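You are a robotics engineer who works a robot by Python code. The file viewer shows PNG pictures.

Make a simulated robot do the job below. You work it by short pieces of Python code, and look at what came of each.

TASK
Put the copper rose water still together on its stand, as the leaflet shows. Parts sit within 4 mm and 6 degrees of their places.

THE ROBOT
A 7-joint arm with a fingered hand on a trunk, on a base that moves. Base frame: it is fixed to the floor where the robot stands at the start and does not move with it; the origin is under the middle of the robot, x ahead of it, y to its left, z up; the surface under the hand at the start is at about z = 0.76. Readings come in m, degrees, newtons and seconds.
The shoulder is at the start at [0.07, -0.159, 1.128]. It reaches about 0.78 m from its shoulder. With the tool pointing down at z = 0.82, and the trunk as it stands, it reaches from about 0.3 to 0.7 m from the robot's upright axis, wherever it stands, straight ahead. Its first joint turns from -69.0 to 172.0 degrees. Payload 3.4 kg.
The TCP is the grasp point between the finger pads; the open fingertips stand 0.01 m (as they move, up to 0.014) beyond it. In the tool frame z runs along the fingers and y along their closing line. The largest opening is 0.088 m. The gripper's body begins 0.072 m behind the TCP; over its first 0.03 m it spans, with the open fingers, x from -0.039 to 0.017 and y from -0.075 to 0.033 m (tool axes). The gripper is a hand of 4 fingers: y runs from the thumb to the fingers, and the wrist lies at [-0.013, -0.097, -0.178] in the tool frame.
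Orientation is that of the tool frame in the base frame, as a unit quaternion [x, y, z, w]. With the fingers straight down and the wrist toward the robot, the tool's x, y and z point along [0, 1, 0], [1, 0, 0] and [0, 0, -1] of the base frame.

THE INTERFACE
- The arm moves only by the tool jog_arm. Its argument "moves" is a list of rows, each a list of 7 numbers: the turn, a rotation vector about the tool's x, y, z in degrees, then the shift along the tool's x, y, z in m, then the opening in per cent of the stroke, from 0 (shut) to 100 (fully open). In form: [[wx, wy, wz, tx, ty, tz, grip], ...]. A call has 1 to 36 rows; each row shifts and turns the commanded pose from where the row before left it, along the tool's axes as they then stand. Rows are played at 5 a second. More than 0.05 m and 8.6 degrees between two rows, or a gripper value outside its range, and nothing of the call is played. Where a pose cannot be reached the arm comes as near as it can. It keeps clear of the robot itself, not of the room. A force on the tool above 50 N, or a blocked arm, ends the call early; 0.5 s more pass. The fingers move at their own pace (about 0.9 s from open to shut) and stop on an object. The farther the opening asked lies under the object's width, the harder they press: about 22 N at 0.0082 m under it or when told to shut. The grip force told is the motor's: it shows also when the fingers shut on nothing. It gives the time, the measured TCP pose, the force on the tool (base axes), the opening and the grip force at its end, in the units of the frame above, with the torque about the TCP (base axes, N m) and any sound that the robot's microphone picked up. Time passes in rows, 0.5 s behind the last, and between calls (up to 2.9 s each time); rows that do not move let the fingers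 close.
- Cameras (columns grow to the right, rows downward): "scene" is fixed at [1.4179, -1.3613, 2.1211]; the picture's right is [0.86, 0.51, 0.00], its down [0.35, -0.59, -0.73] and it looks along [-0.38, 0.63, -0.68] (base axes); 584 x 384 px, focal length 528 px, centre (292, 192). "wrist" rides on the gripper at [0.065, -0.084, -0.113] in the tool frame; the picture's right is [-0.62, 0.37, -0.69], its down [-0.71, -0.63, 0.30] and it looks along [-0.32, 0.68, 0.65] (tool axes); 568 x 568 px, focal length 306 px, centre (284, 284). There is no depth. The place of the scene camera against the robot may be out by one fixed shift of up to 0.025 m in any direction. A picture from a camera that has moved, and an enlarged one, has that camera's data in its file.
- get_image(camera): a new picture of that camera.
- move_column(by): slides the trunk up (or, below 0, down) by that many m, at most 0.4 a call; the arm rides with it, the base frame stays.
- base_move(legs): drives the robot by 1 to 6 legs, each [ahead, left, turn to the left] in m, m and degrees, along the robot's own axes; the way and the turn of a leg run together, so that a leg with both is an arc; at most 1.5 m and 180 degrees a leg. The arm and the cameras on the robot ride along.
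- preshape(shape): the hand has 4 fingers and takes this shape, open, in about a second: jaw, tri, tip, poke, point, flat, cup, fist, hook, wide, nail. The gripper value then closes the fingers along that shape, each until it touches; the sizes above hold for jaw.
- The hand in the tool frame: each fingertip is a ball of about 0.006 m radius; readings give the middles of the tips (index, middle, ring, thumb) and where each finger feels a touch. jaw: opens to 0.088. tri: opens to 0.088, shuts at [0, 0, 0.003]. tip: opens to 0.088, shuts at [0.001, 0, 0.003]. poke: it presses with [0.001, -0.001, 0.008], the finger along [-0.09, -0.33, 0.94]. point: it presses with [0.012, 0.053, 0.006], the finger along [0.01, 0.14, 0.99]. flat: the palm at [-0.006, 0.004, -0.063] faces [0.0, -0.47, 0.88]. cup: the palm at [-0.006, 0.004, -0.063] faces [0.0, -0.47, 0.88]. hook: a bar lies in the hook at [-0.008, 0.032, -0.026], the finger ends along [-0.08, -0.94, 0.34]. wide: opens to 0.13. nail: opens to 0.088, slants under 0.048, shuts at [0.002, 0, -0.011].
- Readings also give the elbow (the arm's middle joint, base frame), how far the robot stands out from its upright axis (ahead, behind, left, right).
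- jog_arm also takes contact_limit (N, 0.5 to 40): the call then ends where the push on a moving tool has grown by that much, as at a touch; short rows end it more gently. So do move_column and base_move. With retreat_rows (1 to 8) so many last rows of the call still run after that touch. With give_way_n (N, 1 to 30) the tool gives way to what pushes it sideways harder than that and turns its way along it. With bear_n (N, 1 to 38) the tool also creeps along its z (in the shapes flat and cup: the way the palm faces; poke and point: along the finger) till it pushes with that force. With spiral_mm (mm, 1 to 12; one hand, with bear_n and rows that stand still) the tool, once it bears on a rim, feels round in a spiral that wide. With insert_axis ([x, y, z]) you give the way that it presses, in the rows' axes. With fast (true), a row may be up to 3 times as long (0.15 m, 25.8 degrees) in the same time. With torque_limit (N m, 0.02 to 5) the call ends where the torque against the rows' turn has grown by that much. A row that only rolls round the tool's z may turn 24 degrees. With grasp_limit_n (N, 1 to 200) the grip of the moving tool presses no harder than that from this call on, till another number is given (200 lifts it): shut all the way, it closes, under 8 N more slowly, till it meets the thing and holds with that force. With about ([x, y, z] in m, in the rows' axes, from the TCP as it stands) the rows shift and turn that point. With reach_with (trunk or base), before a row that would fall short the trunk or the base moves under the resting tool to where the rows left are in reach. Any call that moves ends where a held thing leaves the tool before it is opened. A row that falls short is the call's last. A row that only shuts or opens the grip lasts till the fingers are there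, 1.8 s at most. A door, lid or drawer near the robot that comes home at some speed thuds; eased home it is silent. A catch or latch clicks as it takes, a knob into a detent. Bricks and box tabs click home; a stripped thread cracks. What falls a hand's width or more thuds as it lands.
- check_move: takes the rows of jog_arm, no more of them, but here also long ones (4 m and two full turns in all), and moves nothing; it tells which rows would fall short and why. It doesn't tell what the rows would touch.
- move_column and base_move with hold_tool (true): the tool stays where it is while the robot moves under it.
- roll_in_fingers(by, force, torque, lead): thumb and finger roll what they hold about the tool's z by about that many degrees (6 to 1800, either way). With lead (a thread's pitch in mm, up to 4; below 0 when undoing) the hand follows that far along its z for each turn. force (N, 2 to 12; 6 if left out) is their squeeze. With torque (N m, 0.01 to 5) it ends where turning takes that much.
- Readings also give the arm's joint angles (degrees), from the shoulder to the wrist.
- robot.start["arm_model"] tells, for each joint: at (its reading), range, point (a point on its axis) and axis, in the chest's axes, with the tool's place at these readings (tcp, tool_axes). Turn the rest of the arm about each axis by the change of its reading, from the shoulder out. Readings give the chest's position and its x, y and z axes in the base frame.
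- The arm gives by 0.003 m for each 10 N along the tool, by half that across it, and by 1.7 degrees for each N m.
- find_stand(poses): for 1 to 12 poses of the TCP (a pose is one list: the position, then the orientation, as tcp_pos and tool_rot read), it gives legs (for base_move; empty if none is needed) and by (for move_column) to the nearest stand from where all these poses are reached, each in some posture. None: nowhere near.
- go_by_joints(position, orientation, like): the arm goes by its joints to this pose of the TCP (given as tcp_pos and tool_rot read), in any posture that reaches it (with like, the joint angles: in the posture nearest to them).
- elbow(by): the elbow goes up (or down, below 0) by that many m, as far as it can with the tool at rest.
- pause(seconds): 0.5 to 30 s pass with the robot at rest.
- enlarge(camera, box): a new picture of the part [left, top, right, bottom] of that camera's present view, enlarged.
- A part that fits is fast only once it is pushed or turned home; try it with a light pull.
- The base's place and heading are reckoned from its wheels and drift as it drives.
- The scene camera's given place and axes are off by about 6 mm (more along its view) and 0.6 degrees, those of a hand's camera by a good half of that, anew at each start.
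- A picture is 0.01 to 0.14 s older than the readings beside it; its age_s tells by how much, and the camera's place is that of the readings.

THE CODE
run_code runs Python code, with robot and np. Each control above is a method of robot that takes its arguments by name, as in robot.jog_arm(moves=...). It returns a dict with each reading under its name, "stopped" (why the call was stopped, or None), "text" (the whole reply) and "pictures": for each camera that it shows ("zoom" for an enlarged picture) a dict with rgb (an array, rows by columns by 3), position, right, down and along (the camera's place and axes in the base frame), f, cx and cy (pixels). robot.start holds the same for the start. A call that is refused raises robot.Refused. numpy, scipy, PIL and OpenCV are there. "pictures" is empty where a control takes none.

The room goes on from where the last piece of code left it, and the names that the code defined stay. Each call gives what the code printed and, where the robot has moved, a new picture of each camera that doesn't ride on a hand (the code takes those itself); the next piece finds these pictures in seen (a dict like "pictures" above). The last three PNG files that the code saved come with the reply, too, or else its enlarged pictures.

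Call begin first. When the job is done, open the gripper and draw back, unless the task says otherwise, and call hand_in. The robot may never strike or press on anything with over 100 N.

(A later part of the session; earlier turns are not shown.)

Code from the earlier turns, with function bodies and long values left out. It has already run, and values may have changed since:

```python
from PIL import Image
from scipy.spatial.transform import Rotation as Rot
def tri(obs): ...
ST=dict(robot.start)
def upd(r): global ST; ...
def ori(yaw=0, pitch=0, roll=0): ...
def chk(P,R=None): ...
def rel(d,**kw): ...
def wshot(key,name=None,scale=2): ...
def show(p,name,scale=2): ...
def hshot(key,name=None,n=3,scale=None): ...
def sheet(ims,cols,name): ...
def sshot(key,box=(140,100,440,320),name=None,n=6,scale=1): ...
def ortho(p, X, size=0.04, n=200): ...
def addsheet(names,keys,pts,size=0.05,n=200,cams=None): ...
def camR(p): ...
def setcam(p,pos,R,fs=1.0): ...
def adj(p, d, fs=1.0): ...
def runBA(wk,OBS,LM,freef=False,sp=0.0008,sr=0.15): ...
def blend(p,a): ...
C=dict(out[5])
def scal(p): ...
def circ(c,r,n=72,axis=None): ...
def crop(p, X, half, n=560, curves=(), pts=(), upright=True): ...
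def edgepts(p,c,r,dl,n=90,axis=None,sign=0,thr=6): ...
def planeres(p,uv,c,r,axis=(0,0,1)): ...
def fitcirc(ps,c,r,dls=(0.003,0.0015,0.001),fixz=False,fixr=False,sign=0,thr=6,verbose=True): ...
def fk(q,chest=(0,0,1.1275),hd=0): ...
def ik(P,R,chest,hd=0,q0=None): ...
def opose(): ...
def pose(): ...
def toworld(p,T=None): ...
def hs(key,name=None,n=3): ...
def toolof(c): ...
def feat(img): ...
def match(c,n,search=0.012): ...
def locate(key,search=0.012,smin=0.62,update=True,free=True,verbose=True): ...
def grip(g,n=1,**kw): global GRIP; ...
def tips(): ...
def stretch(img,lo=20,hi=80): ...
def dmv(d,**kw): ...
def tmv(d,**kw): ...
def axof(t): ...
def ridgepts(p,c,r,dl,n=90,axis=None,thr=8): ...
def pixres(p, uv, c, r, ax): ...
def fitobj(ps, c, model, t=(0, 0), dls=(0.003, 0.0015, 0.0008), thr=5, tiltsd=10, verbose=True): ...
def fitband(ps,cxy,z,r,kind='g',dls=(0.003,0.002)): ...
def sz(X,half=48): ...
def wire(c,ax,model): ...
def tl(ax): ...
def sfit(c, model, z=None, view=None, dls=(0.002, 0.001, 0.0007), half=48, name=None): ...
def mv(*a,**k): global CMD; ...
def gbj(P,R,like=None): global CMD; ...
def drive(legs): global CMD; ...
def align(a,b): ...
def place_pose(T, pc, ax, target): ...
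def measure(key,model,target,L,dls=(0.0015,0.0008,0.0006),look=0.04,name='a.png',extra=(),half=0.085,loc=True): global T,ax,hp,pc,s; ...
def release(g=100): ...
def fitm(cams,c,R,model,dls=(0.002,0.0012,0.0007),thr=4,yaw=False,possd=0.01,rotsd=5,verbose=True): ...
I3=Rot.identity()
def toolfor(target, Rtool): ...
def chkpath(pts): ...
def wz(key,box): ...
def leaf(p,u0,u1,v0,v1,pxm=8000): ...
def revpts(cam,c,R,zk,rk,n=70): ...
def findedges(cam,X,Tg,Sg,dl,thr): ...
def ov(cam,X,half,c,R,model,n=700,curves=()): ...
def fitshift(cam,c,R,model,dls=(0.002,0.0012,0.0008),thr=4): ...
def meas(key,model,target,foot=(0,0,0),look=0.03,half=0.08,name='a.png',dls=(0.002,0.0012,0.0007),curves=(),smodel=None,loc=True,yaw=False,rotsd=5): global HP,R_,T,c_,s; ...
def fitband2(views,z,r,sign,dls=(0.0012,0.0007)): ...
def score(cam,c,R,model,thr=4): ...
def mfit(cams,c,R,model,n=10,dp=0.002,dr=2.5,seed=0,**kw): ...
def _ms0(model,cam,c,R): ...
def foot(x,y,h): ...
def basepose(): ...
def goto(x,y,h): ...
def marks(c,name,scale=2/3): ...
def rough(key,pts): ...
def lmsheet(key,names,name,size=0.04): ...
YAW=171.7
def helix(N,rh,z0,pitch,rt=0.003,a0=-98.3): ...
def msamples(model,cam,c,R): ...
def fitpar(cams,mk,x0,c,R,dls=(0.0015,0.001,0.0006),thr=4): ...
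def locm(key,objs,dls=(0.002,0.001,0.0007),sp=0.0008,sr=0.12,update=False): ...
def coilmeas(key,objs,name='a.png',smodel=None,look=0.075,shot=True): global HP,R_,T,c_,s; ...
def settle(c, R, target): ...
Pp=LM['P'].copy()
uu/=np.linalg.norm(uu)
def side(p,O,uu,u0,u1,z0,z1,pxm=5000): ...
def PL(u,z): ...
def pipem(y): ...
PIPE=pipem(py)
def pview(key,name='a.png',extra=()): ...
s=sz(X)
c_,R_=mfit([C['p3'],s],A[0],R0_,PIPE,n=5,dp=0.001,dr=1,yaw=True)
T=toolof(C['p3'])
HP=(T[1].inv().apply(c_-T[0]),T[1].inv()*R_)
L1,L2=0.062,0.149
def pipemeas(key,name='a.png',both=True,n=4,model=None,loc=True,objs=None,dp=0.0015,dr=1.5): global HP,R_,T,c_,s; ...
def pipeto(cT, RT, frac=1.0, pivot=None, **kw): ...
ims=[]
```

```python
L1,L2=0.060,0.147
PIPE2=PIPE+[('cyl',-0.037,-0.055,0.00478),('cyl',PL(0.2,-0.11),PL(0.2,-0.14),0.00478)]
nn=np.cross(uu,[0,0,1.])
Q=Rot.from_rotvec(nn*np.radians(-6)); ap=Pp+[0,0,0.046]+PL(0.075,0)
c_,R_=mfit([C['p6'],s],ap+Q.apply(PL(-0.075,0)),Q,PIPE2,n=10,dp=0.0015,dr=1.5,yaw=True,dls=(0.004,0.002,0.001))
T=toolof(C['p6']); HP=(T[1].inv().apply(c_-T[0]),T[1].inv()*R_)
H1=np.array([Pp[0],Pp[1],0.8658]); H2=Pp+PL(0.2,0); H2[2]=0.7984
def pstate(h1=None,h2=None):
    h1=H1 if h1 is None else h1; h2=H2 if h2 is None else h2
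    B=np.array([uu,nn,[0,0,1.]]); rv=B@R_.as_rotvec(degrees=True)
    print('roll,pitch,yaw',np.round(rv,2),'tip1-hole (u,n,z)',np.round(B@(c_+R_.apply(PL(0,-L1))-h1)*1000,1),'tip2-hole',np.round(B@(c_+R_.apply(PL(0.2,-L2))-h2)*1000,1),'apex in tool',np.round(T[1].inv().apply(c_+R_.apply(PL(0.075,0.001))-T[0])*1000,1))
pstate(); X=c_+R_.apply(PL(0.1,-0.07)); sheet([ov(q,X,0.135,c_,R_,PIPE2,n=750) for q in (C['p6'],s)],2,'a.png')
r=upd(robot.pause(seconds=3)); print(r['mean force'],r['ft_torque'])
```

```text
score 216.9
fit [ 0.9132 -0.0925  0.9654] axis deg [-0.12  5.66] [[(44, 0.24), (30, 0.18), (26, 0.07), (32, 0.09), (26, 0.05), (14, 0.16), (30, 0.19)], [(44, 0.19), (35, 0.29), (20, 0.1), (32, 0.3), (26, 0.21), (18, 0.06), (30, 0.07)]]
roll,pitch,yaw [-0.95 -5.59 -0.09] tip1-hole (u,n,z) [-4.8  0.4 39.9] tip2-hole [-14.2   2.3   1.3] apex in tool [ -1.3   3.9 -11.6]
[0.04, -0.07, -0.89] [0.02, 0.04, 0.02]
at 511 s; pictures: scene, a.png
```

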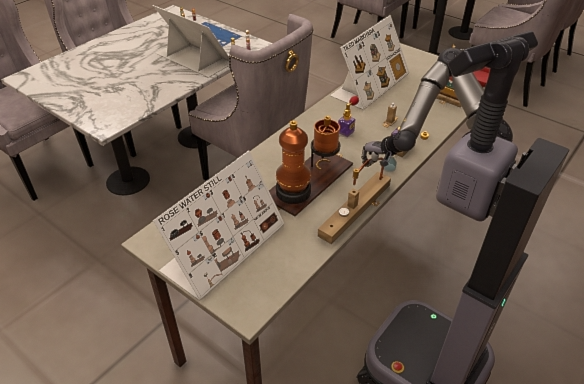

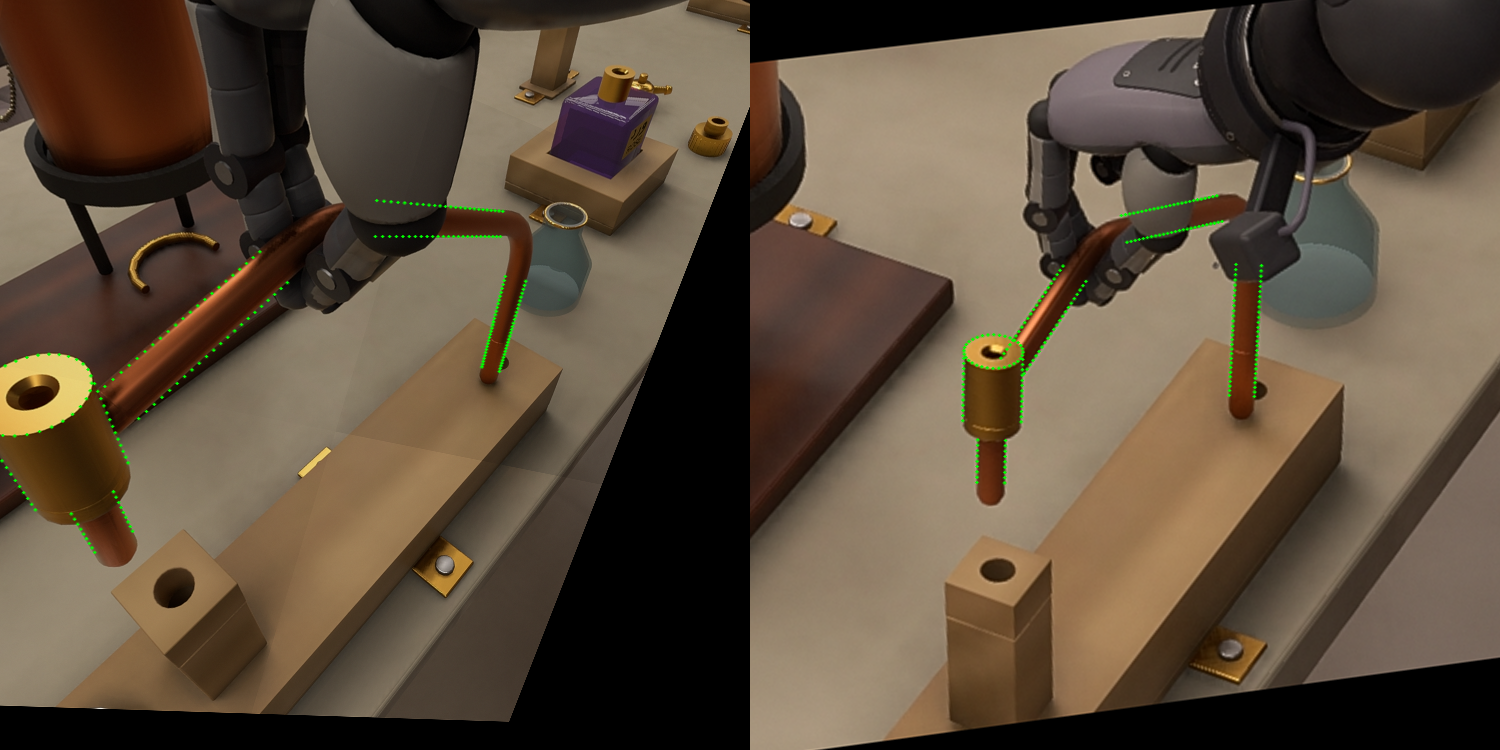

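```python
print(PIPE2)
print(H1,H2,L1,L2,Pp,uu,nn)
print(pose())
```

```text
[('cyl', array([ 0.002 ,  0.0138, -0.0144]), array([ 0.0085,  0.0574, -0.0018]), np.float64(0.00478)), ('cyl', array([ 0.0139,  0.094 , -0.0042]), array([ 0.0251,  0.1702, -0.039 ]), np.float64(0.00478)), ('cyl', array([ 0.0292,  0.1978, -0.08  ]), array([ 0.0292,  0.1978, -0.108 ]), np.float64(0.00478)), ('circ', 0, 0.01, 0, 'all'), ('cyl', -0.003, -0.029, 0.01), ('cyl', -0.037, -0.055, 0.00478), ('cyl', array([ 0.0292,  0.1979, -0.11  ]), array([ 0.0292,  0.1979, -0.14  ]), 0.00478)]
[ 0.9137 -0.0937  0.8658] [0.9429 0.1042 0.7984] 0.06 0.147 [ 0.9137 -0.0937  0.9118] [ 0.1461  0.9893 -0.    ] [ 0.9893 -0.1461  0.    ]
(array([ 0.9261, -0.0215,  0.9462]), Rotation.from_matrix(array([[-0.2671, -0.9541, -0.1353],
                            [-0.9636,  0.2655,  0.0304],
                            [ 0.0069,  0.1385, -0.9903]])))
at 511 s; pictures: none, as the robot has not moved
```

```python
pipemeas('p7','a.png',model=PIPE2,n=3); pstate(); tips()
im=Image.fromarray(C['p7']['rgb']).resize((1136,1136)); im.save('b.png')
r=robot.get_image(camera='scene'); Image.fromarray(r['pictures']['scene']['rgb']).resize((1168,768)).save('c.png')
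```

```text
score 219.8
fit [ 0.9132 -0.0926  0.9654] axis deg [-0.15  5.65] [[(44, 0.24), (30, 0.19), (26, 0.08), (32, 0.11), (26, 0.05), (14, 0.16), (30, 0.19)], [(42, 0.19), (34, 0.41), (19, 0.09), (32, 0.24), (26, 0.21), (18, 0.05), (30, 0.05)]]
rot deg [-5.65 -0.15 -0.06] apex in tool [ -1.3   3.9 -11.6] rel rot [-6.86 -7.73  7.58]
tip1 [ 0.9134 -0.0985  0.9057] tip2 [0.9431 0.0898 0.7997]
roll,pitch,yaw [-0.98 -5.57 -0.06] tip1-hole (u,n,z) [-4.8  0.4 39.9] tip2-hole [-14.2   2.3   1.3] apex in tool [ -1.3   3.9 -11.6]
open 0.0001 gf 17.9 [[7.5, 3.8, 2.9], [-6.6, 0.0, 0.3], [-21.9, -3.6, -55.2], [1.5, -1.0, -0.1]] {'touch': [[0.0077, 0.0073, -0.0119], None, None, None]}
at 511 s; pictures: a.png, b.png, c.png
```

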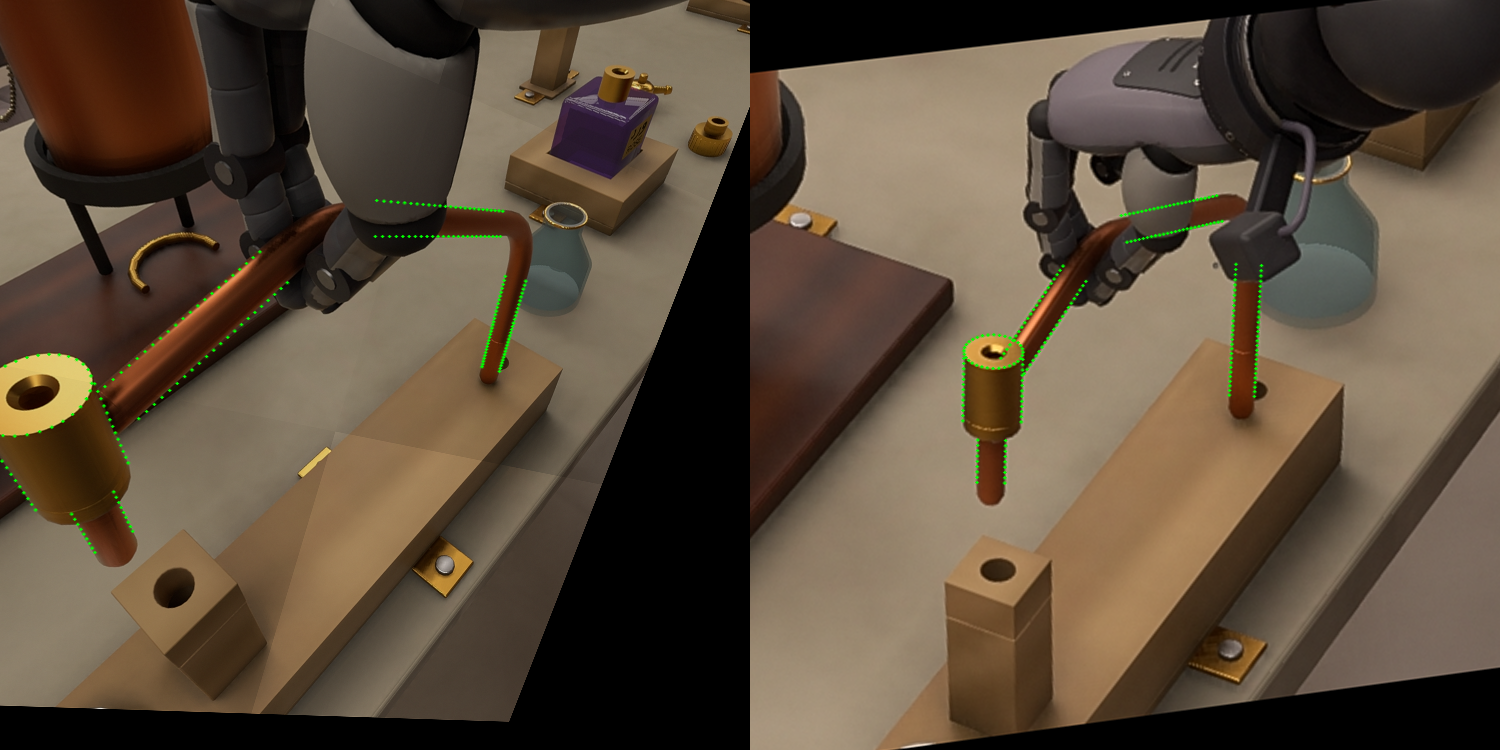

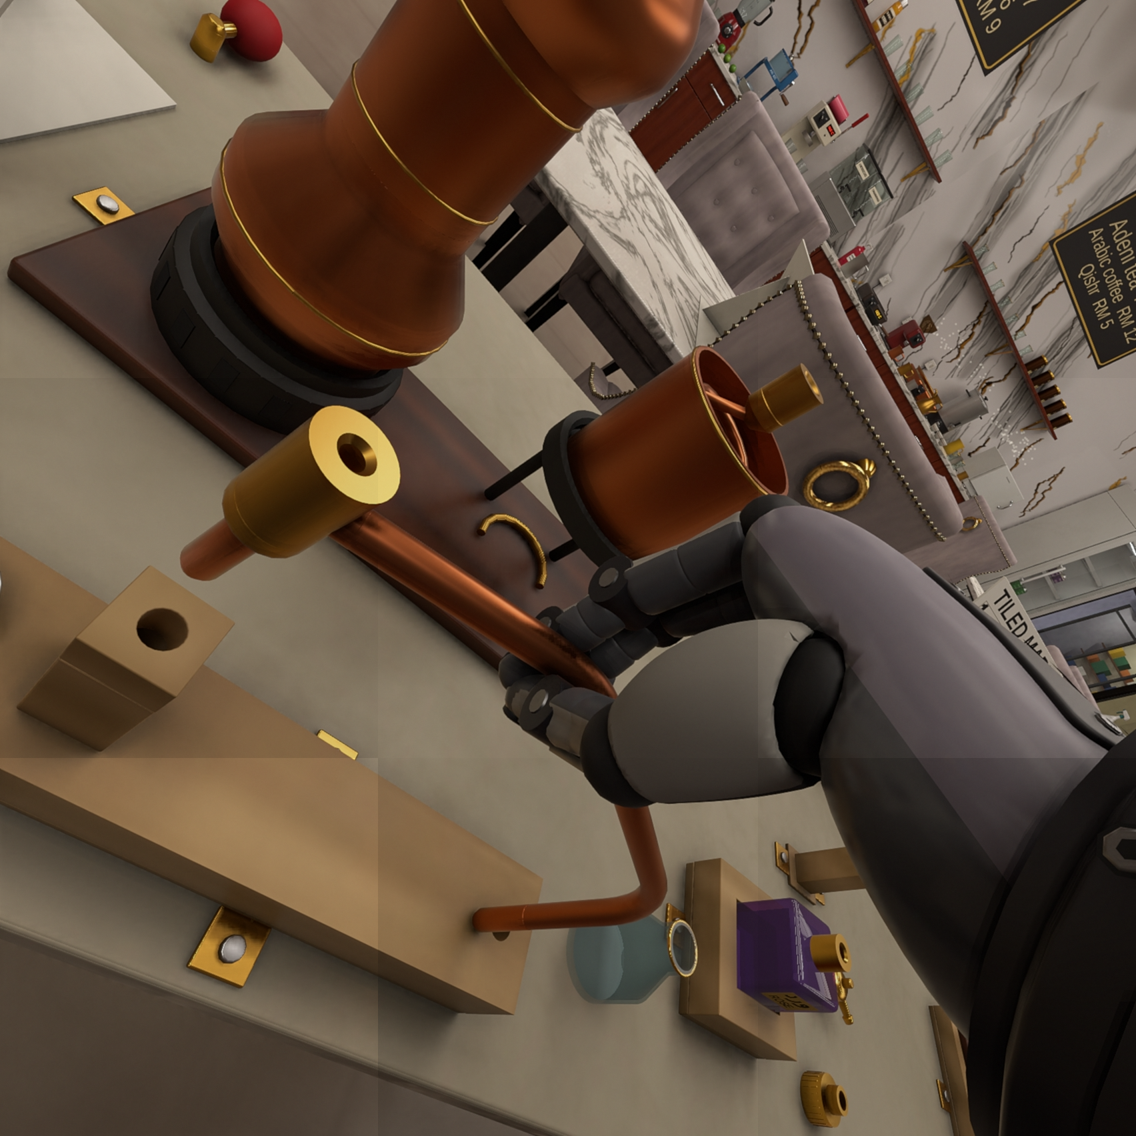

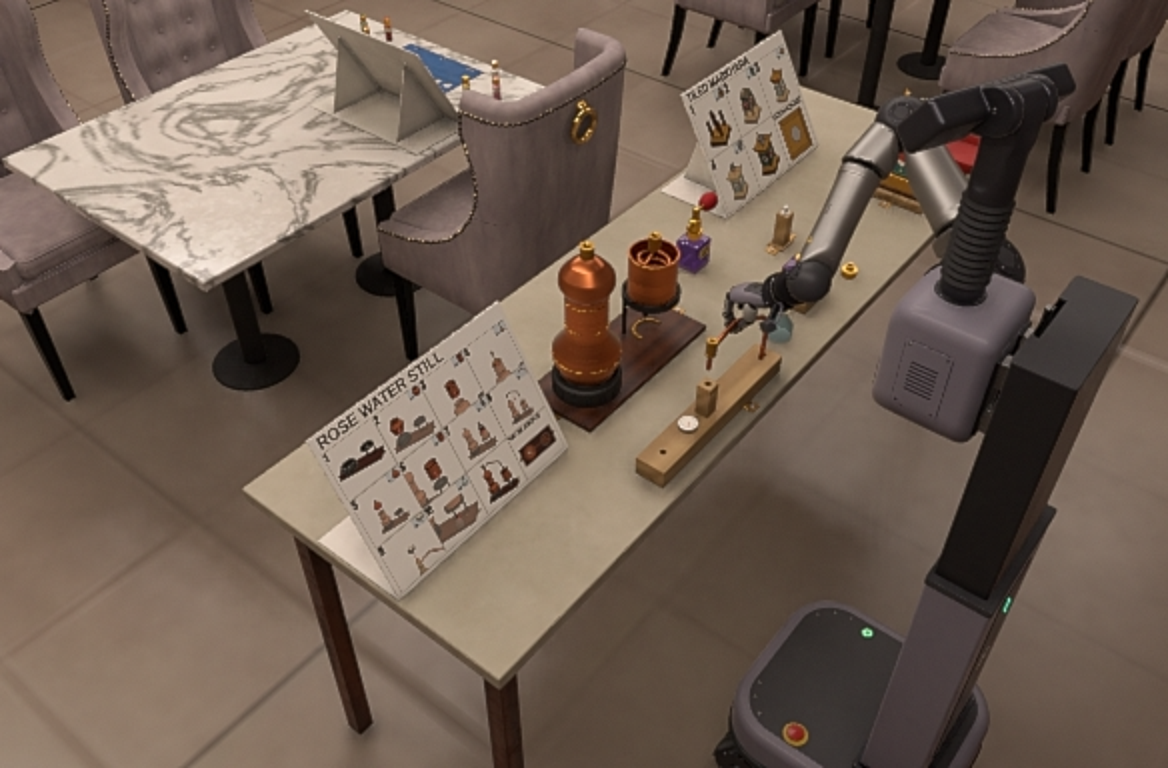

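```python
CMD=pose()
dmv(np.array([0,0,-0.004])-0.001*nn,step=0.001,ease=False,hold=3,contact_limit=3)
pipemeas('p8','a.png',model=PIPE2,n=4,dp=0.002,dr=2); pstate(); tips()
```

```text
t 512.9 world [ 0.9266 -0.022   0.9436] err [ 1.5 -0.7  1.4] deg 0.0 F [0.22, 0.26, -0.62] T [-0.01, 0.01, 0.03] open 0.0001 gf 17.9 q [122, 32, 43, 138, -138, -71, 126] stop None
    ['touch: [[0.0083, 0.007, -0.0119], -, -, -]', "joints allow a turn about the tool's z of: [70.0, -180.0]"]
score 223.3
fit [ 0.9136 -0.0926  0.9606] axis deg [-0.49  4.23] [[(44, 0.3), (29, 0.15), (26, 0.09), (32, 0.07), (26, 0.05), (16, 0.28), (30, 0.16)], [(44, 0.27), (26, 0.22), (15, 0.08), (32, 0.17), (26, 0.17), (18, 0.05), (30, 0.06)]]
rot deg [-4.24 -0.49  0.06] apex in tool [ -1.2   4.  -11.7] rel rot [-5.48 -8.21  7.59]
tip1 [ 0.9141 -0.0971  0.9008] tip2 [0.9439 0.0939 0.7996]
roll,pitch,yaw [-1.1  -4.12  0.06] tip1-hole (u,n,z) [-3.3  0.9 35. ] tip2-hole [-10.    2.5   1.2] apex in tool [ -1.2   4.  -11.7]
open 0.0001 gf 17.9 [[7.5, 3.8, 2.9], [-6.6, 0.0, 0.3], [-21.9, -3.6, -55.2], [1.5, -1.0, -0.1]] {'touch': [[0.0083, 0.007, -0.0119], None, None, None]}
at 513 s; pictures: scene, a.png
```

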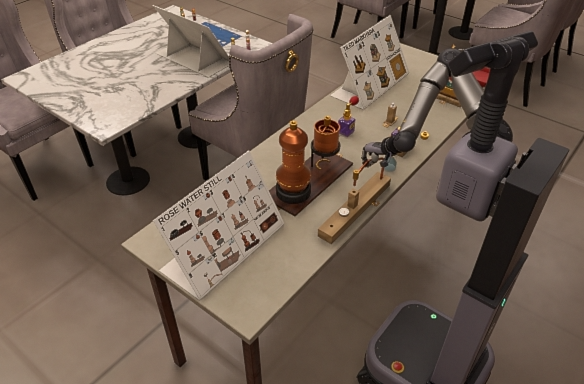

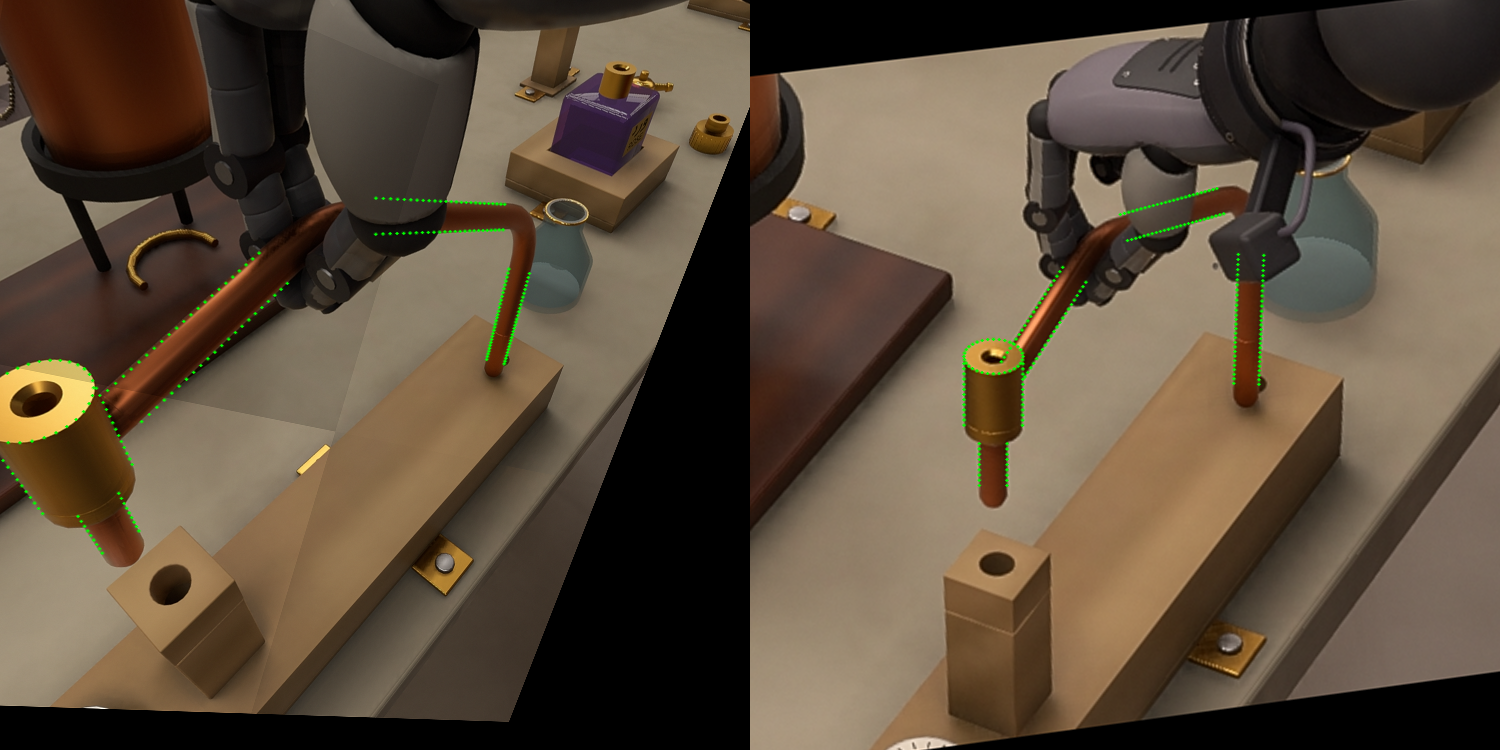

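```python
dmv(np.array([0,0,-0.005])-0.0015*nn,step=0.001,ease=False,hold=3,contact_limit=3)
pipemeas('p9','a.png',model=PIPE2,n=4,dp=0.002,dr=2); pstate(); tips()
```

```text
t 514.9 world [ 0.9242 -0.0208  0.9381] err [0.6 0.3 0.9] deg 0.01 F [0.04, -0.21, -0.62] T [0.03, 0.02, -0.03] open 0.0001 gf 18.8 q [121, 32, 42, 138, -139, -71, 127] stop None
    ['touch: [[0.0077, 0.0067, -0.0127], -, -, -]', "joints allow a turn about the tool's z of: [70.0, -180.0]"]
score 214.2
fit [ 0.912  -0.0924  0.9516] axis deg [-1.49  1.8 ] [[(44, 0.29), (28, 0.17), (26, 0.08), (32, 0.07), (26, 0.05), (16, 0.3), (30, 0.12)], [(43, 0.31), (26, 0.16), (12, 0.09), (32, 0.18), (26, 0.16), (18, 0.08), (30, 0.06)]]
rot deg [-1.8  -1.48  0.28] apex in tool [ -1.    4.1 -11.9] rel rot [-3.11 -9.36  7.63]
tip1 [ 0.9136 -0.0943  0.8917] tip2 [0.9442 0.1009 0.7993]
roll,pitch,yaw [-1.73 -1.57  0.28] tip1-hole (u,n,z) [-0.6 -0.  25.9] tip2-hole [-3.   1.7  0.9] apex in tool [ -1.    4.1 -11.9]
open 0.0001 gf 18.8 [[7.5, 3.8, 2.9], [-6.6, 0.0, 0.3], [-21.9, -3.6, -55.2], [1.5, -1.0, -0.1]] {'touch': [[0.0077, 0.0067, -0.0127], None, None, None]}
at 515 s; pictures: scene, a.png
```

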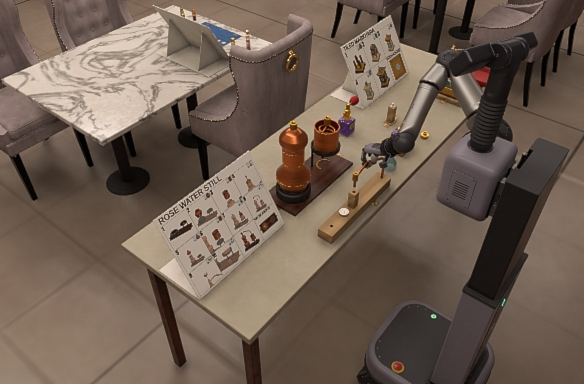

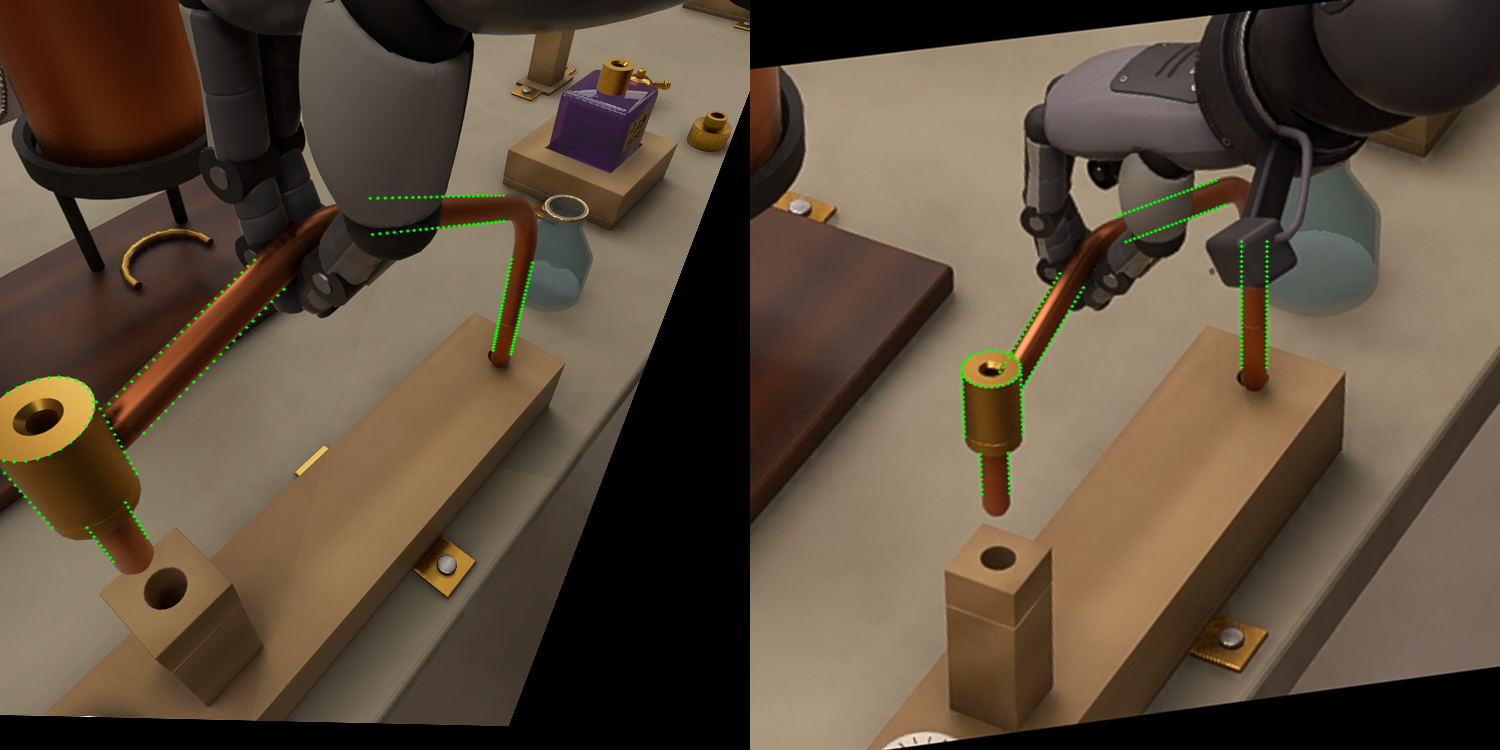

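```python
dmv(np.array([0,0,-0.003])-0.0005*nn,step=0.001,ease=False,hold=3,contact_limit=3)
pipemeas('p10','a.png',model=PIPE,n=4,dp=0.002,dr=2); pstate(); tips()
```

```text
t 516.5 world [ 0.9244 -0.0194  0.9357] err [1.3 1.6 1.5] deg 0.01 F [0.14, 0.01, -1.11] T [-0.01, -0.01, -0.02] open 0.0001 gf 18.0 q [121, 31, 42, 138, -140, -71, 127] stop None
    ['touch: [[0.0083, 0.0078, -0.0106], -, -, -]', "joints allow a turn about the tool's z of: [70.0, -180.0]"]
score 140.1
fit [ 0.9122 -0.0922  0.9486] axis deg [-1.63  1.21] [[(44, 0.31), (31, 0.2), (26, 0.1), (32, 0.04), (26, 0.03)], [(43, 0.11), (26, 0.35), (10, 0.45), (32, 0.51), (26, 0.2)]]
rot deg [-1.22 -1.62  0.53] apex in tool [ -1.1   3.8 -12.2] rel rot [-2.48 -9.45  7.85]
tip1 [ 0.9139 -0.0935  0.8887] tip2 [0.9438 0.1028 0.7983]
roll,pitch,yaw [-1.78 -0.97  0.53] tip1-hole (u,n,z) [ 0.3  0.1 22.9] tip2-hole [-1.2  1.1 -0.1] apex in tool [ -1.1   3.8 -12.2]
open 0.0001 gf 18.0 [[7.5, 3.8, 2.9], [-6.6, 0.0, 0.3], [-21.9, -3.6, -55.2], [1.5, -1.0, -0.1]] {'touch': [[0.0083, 0.0078, -0.0106], None, None, None]}
at 517 s; pictures: scene, a.png
```

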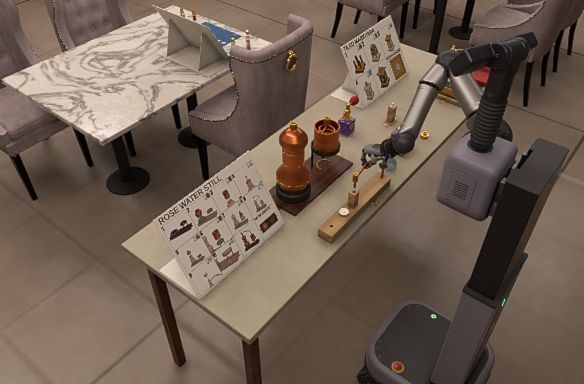

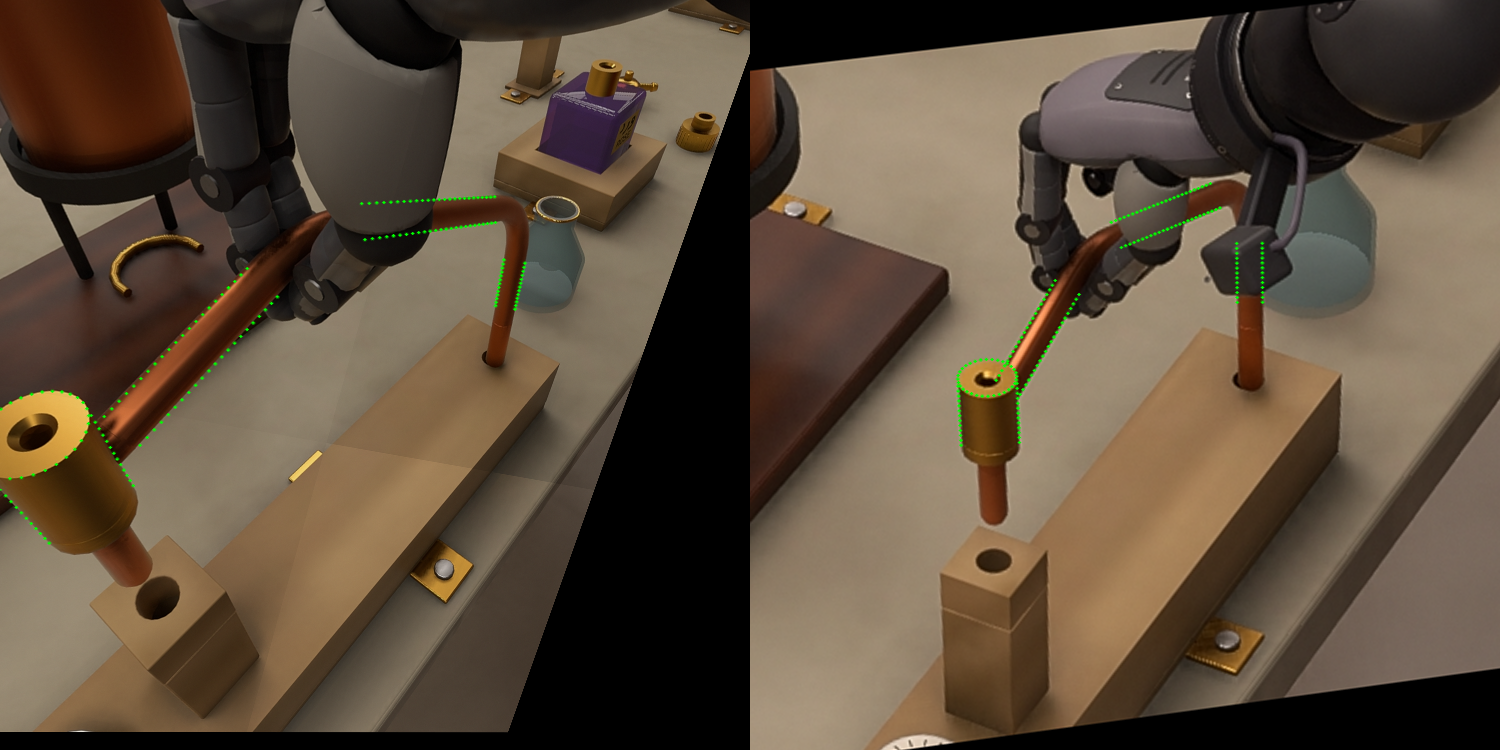

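```python
dmv(np.array([0,0,-0.008]),step=0.001,ease=False,hold=3,contact_limit=3)
pipemeas('p11','a.png',model=PIPE,n=4,dp=0.002,dr=2); pstate(); tips()
```

```text
t 519.1 world [ 0.9232 -0.0201  0.9262] err [0.1 0.9 0. ] deg 0.02 F [0.21, 0.16, -1.0] T [-0.01, -0.01, -0.02] open 0.0001 gf 18.4 q [119, 31, 42, 137, -141, -71, 128] stop None
    ['touch: [[0.0077, 0.0067, -0.0107], -, -, -]', "joints allow a turn about the tool's z of: [70.0, -180.0]"]
score 146.5
fit [ 0.9122 -0.093   0.9387] axis deg [-1.71  0.57] [[(44, 0.31), (31, 0.21), (26, 0.1), (32, 0.05), (26, 0.05)], [(43, 0.18), (32, 0.3), (9, 0.38), (32, 0.25), (26, 0.21)]]
rot deg [-0.58 -1.7   0.97] apex in tool [ -1.    4.2 -12.1] rel rot [-1.88 -9.63  8.24]
tip1 [ 0.914  -0.0936  0.8787] tip2 [0.9424 0.1039 0.7906]
roll,pitch,yaw [-1.77 -0.32  0.97] tip1-hole (u,n,z) [ 0.1  0.2 12.9] tip2-hole [-0.4 -0.4 -7.8] apex in tool [ -1.    4.2 -12.1]
open 0.0001 gf 18.4 [[7.5, 3.8, 2.9], [-6.6, 0.0, 0.3], [-21.9, -3.6, -55.2], [1.5, -1.0, -0.1]] {'touch': [[0.0077, 0.0067, -0.0107], None, None, None]}
at 519 s; pictures: scene, a.png
```

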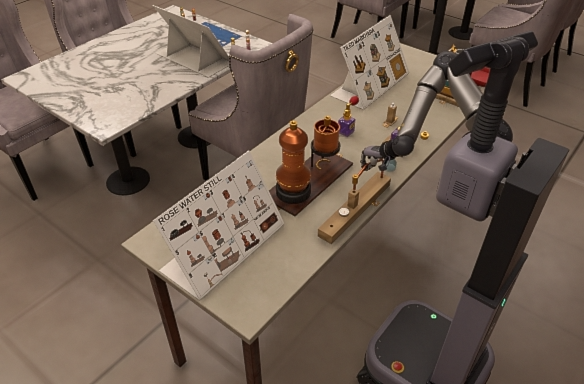

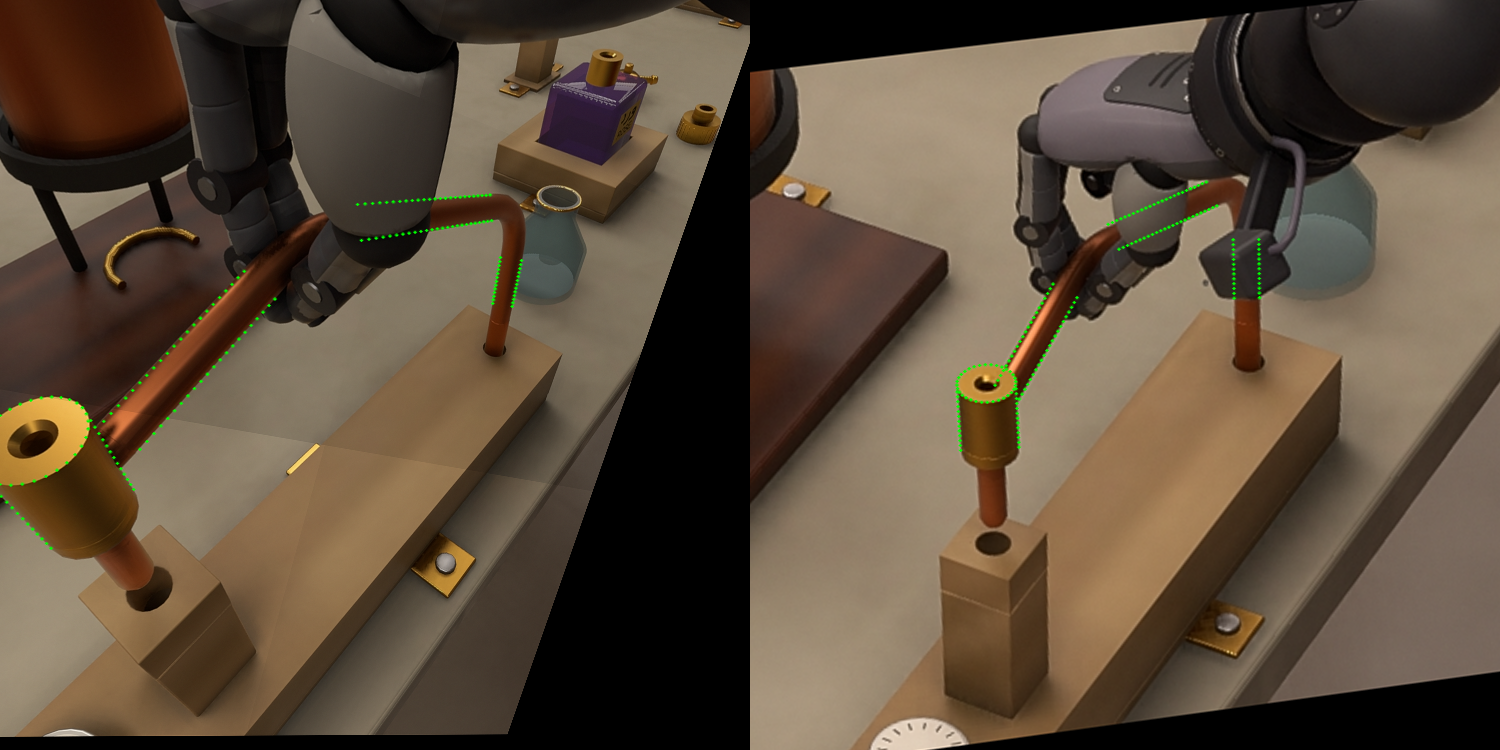

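```python
dmv(np.array([0,0,-0.011])+0.0004*nn,step=0.0012,ease=False,hold=3,contact_limit=3)
pipemeas('p12','a.png',model=PIPE,n=4,dp=0.002,dr=2); pstate(); tips()
```

```text
t 521.9 world [ 0.9237 -0.0213  0.9146] err [ 0.2 -0.2 -0.6] deg 0.03 F [0.04, 0.02, -1.16] T [-0.02, -0.01, 0.01] open 0.0001 gf 18.3 q [117, 30, 41, 136, -143, -72, 130] stop None
    ['touch: [[0.0077, 0.007, -0.0108], -, -, -]', "joints allow a turn about the tool's z of: [70.0, -180.0]"]
score 142.7
fit [ 0.9122 -0.0927  0.9282] axis deg [-1.57  0.81] [[(44, 0.33), (31, 0.21), (26, 0.1), (32, 0.04), (26, 0.06)], [(43, 0.24), (28, 0.4), (7, 0.37), (32, 0.15), (26, 0.19)]]
rot deg [-0.83 -1.57  1.1 ] apex in tool [ -1.1   4.  -12.3] rel rot [-2.12 -9.49  8.4 ]
tip1 [ 0.9138 -0.0936  0.8682] tip2 [0.9417 0.1036 0.7792]
roll,pitch,yaw [-1.67 -0.59  1.1 ] tip1-hole (u,n,z) [0.1 0.1 2.4] tip2-hole [ -0.8  -1.1 -19.2] apex in tool [ -1.1   4.  -12.3]
open 0.0001 gf 18.3 [[7.5, 3.8, 2.9], [-6.6, 0.0, 0.3], [-21.9, -3.6, -55.2], [1.5, -1.0, -0.1]] {'touch': [[0.0077, 0.007, -0.0108], None, None, None]}
at 522 s; pictures: scene, a.png
```

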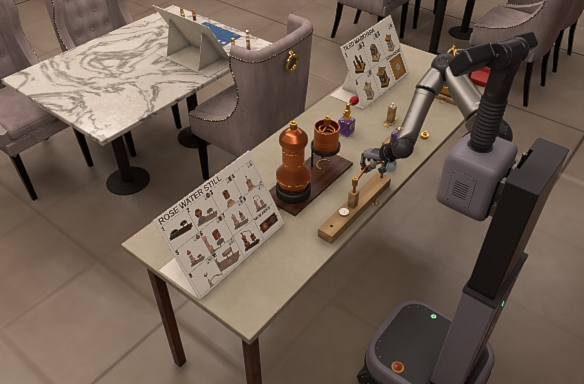

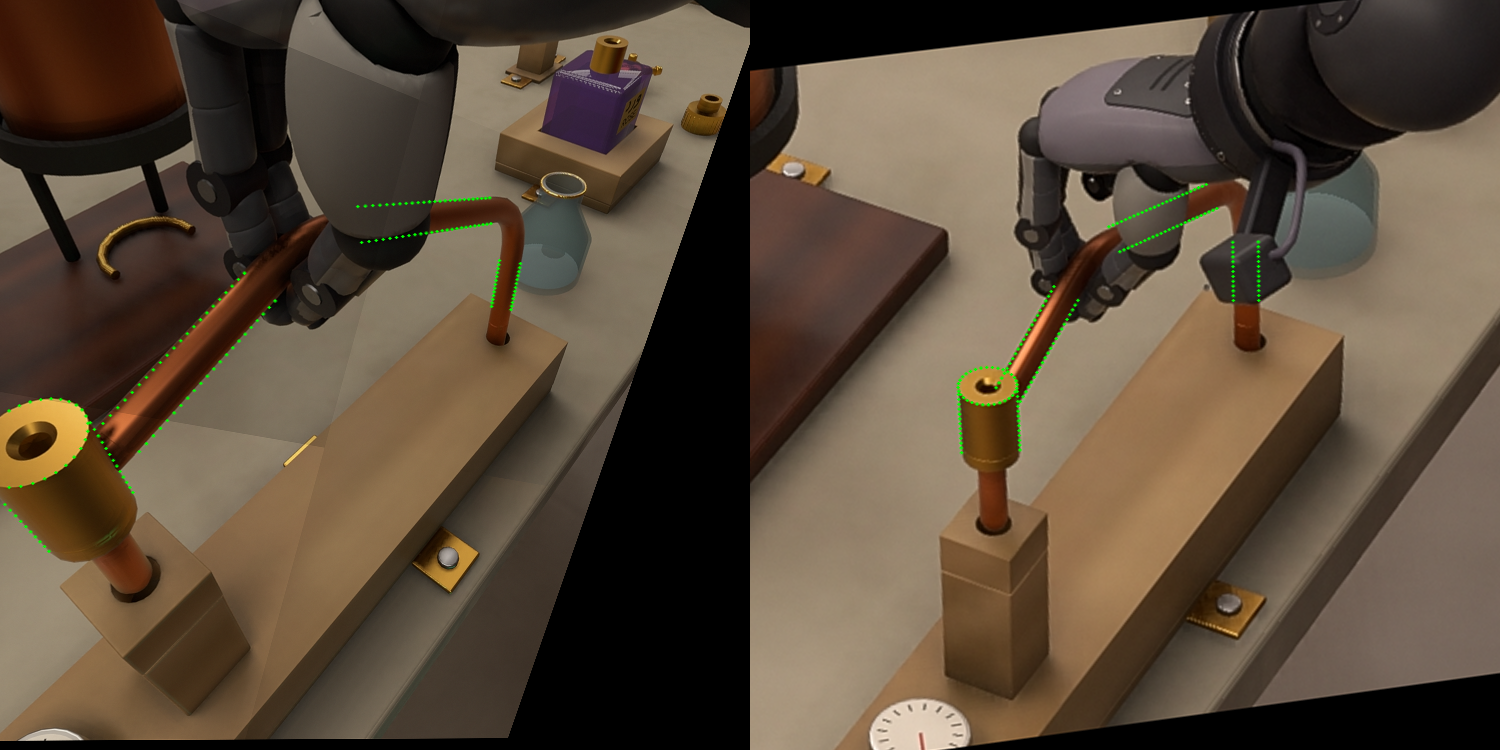

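```python
dmv(np.array([0,0,-0.007]),step=0.0012,ease=False,contact_limit=3)
dmv(np.array([0,0,-0.011])+0.0015*nn,step=0.0012,ease=False,hold=3,contact_limit=3)
pipemeas('p13','a.png',model=PIPE,n=4,dp=0.002,dr=2); pstate(); tips()
```

```text
t 523.5 world [ 0.9246 -0.0202  0.909 ] err [1.  0.9 0.8] deg 0.03 F [0.0, 0.1, -0.1] T [-0.02, -0.01, 0.02] open 0.0001 gf 18.4 q [116, 30, 40, 136, -145, -72, 130] stop None
    ['touch: [[0.0077, 0.0072, -0.011], -, -, -]', "joints allow a turn about the tool's z of: [70.0, -180.0]"]
t 526.2 world [ 0.9251 -0.023   0.8966] err [ 0.1 -1.7 -0.6] deg 0.03 F [0.04, 0.4, 0.18] T [-0.03, 0.02, -0.02] open 0.0001 gf 18.3 q [114, 29, 40, 135, -147, -72, 132] stop None
    ["joints allow a turn about the tool's z of: [70.0, -190.0]"]
score 140.3
fit [ 0.9148 -0.0938  0.9119] axis deg [-0.25 -0.11] [[(44, 0.32), (31, 0.19), (26, 0.08), (32, 0.04), (26, 0.1)], [(43, 0.32), (28, 0.54), (12, 0.57), (32, 0.07), (26, 0.17)]]
rot deg [ 0.11 -0.25  0.85] apex in tool [ -1.5   3.9 -15.6] rel rot [-1.14 -8.24  8.11]
tip1 [ 0.915  -0.0937  0.852 ] tip2 [0.9417 0.1048 0.7654]
roll,pitch,yaw [-0.23  0.14  0.85] tip1-hole (u,n,z) [  0.2   1.3 -13.8] tip2-hole [  0.4  -1.3 -33. ] apex in tool [ -1.5   3.9 -15.6]
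open 0.0001 gf 18.3 [[7.5, 3.8, 2.9], [-6.8, 0.5, 1.0], [-21.9, -3.6, -55.2], [1.5, -1.0, -0.1]] {}
at 526 s; pictures: scene, a.png
```

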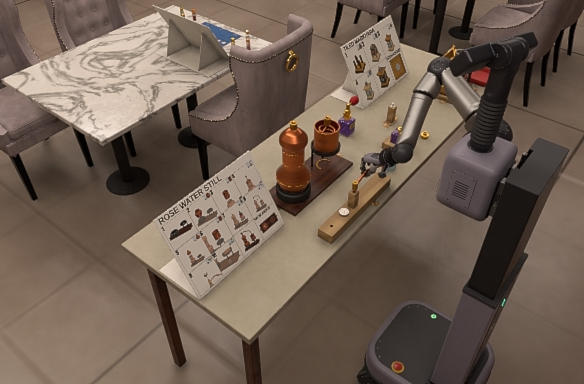

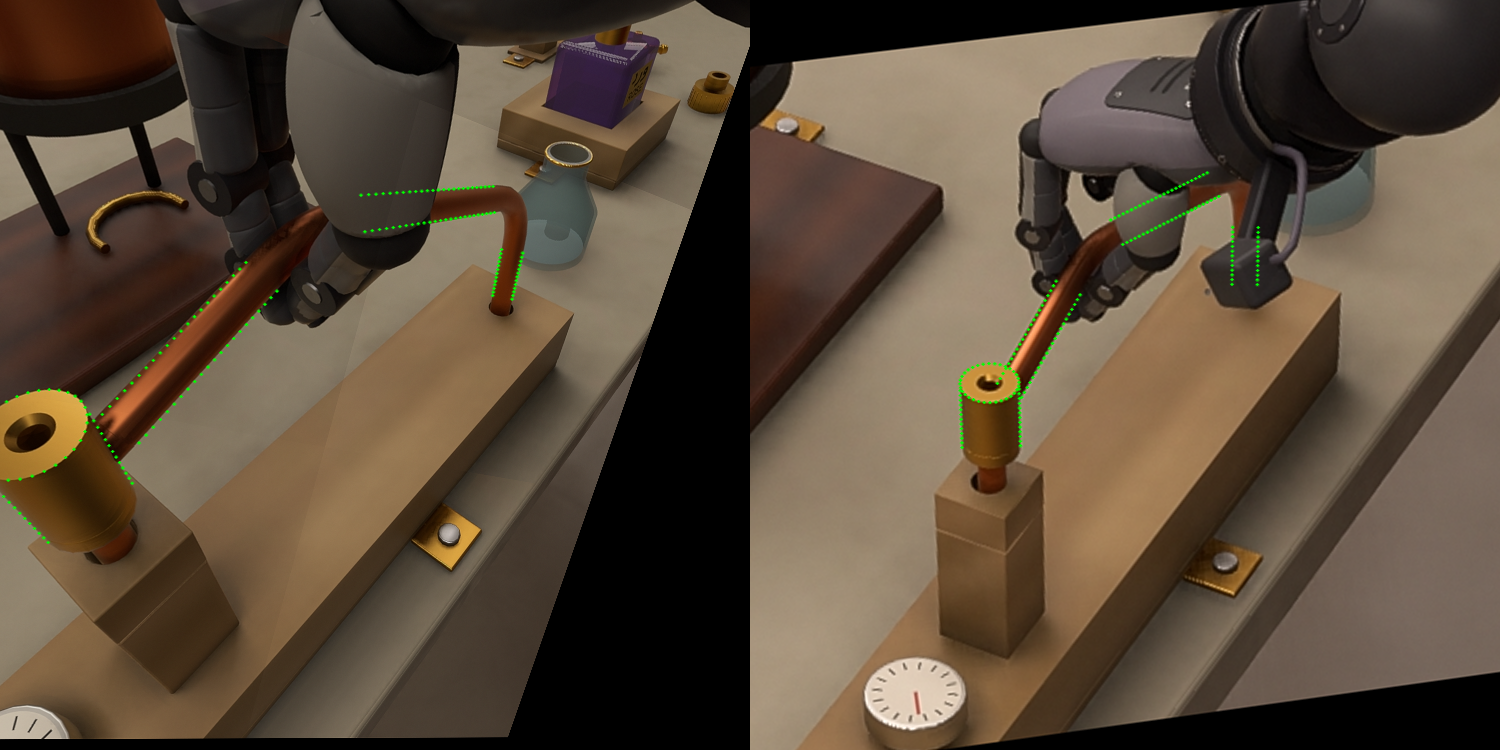

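```python
grip(45,n=1); upd(robot.pause(seconds=0.6)); tips()
dmv([0,0,0.07],step=0.012,contact_limit=4)
print(robot.start['joint angles'],robot.start['arm_model'])
print(ST['text'])
hs('p14','a.png')
```

```text
open 0.0379 gf 0.1 [[6.8, 25.8, 3.7], [-7.5, 25.9, 3.0], [-21.4, -6.1, -46.3], [0.3, -26.8, 2.8]] {}
t 531.3 world [ 0.9254 -0.0218  0.968 ] err [ 0.4 -0.5  0.8] deg 0.12 F [-0.6, 0.1, 0.5] T [-0.03, 0.0, 0.03] open 0.0379 gf 0.1 q [127, 33, 44, 139, -133, -70, 124] stop None
    ["joints allow a turn about the tool's z of: [70.0, -180.0]"]
[164.9, 7.5, -8.4, 114.8, 9.7, -12.9, -20.5] {'at': [164.95, 7.48, -8.45, 114.84, 9.71, -12.92, -20.54], 'range': [[-66.0, 170.0], [-23.0, 147.0], [-147.0, 147.0], [2.0, 144.0], [-164.0, 164.0], [-115.0, 115.0], [-172.0, 172.0]], 'point': [[0.0696, -0.091, 0.0004], [0.0696, -0.1576, 0.0005], [0.0911, -0.1684, 0.0808], [0.1686, -0.1979, 0.2605], [0.2573, -0.2103, 0.2211], [0.4072, -0.2258, 0.0915], [0.4403, -0.2258, 0.0476]], 'axis': [[0.0, -1.0, 0.001], [0.9658, -0.0003, -0.2593], [0.2571, -0.1291, 0.9577], [0.1752, 0.9808, 0.0852], [0.7544, -0.0781, -0.6518], [-0.2795, -0.9367, -0.2112], [0.6025, 0.0002, -0.7981]], 'slides': [False, False, False, False, False, False, False], 'tcp': [0.5042, -0.2132, -0.0862], 'tool_axes': [[-0.0006, 1.0, -0.0003], [1.0, 0.0006, 0.0009], [0.0009, -0.0003, -1.0]]}
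t: 531.3
tcp_pos: [0.8736, -0.0784, 0.968]
tool_rot: [-0.607, 0.792, 0.053, -0.046]
force: [-0.6, 0.1, 0.5]
ft_torque: [-0.03, 0.0, 0.03]
opening: 0.0379
grasp_force: 0.1
shape: tri
fingertips: [[0.0068, 0.0258, 0.0037], [-0.0075, 0.0259, 0.003], [-0.0214, -0.0061, -0.0463], [0.0003, -0.0268, 0.0028]]
joint angles: [126.7, 33.1, 44.5, 139.3, -133.1, -70.3, 123.7]
elbow: [1.0441, 0.1319, 1.305]
joints allow a turn about the tool's z of: [70.0, -180.0]
trunk travel left (down, up): [-0.797, 0.043]
robot x, y, heading: [1.281, -0.2021, 172.1]
stands out: [0.471, 0.255, 0.265, 0.369]
chest position: [1.2802, -0.1949, 1.1735]
chest axes: [[-0.9906, 0.1367, -0.0004], [-0.1367, -0.9906, 0.0009], [-0.0003, 0.001, 1.0]]
at 531 s; pictures: scene, a.png
```

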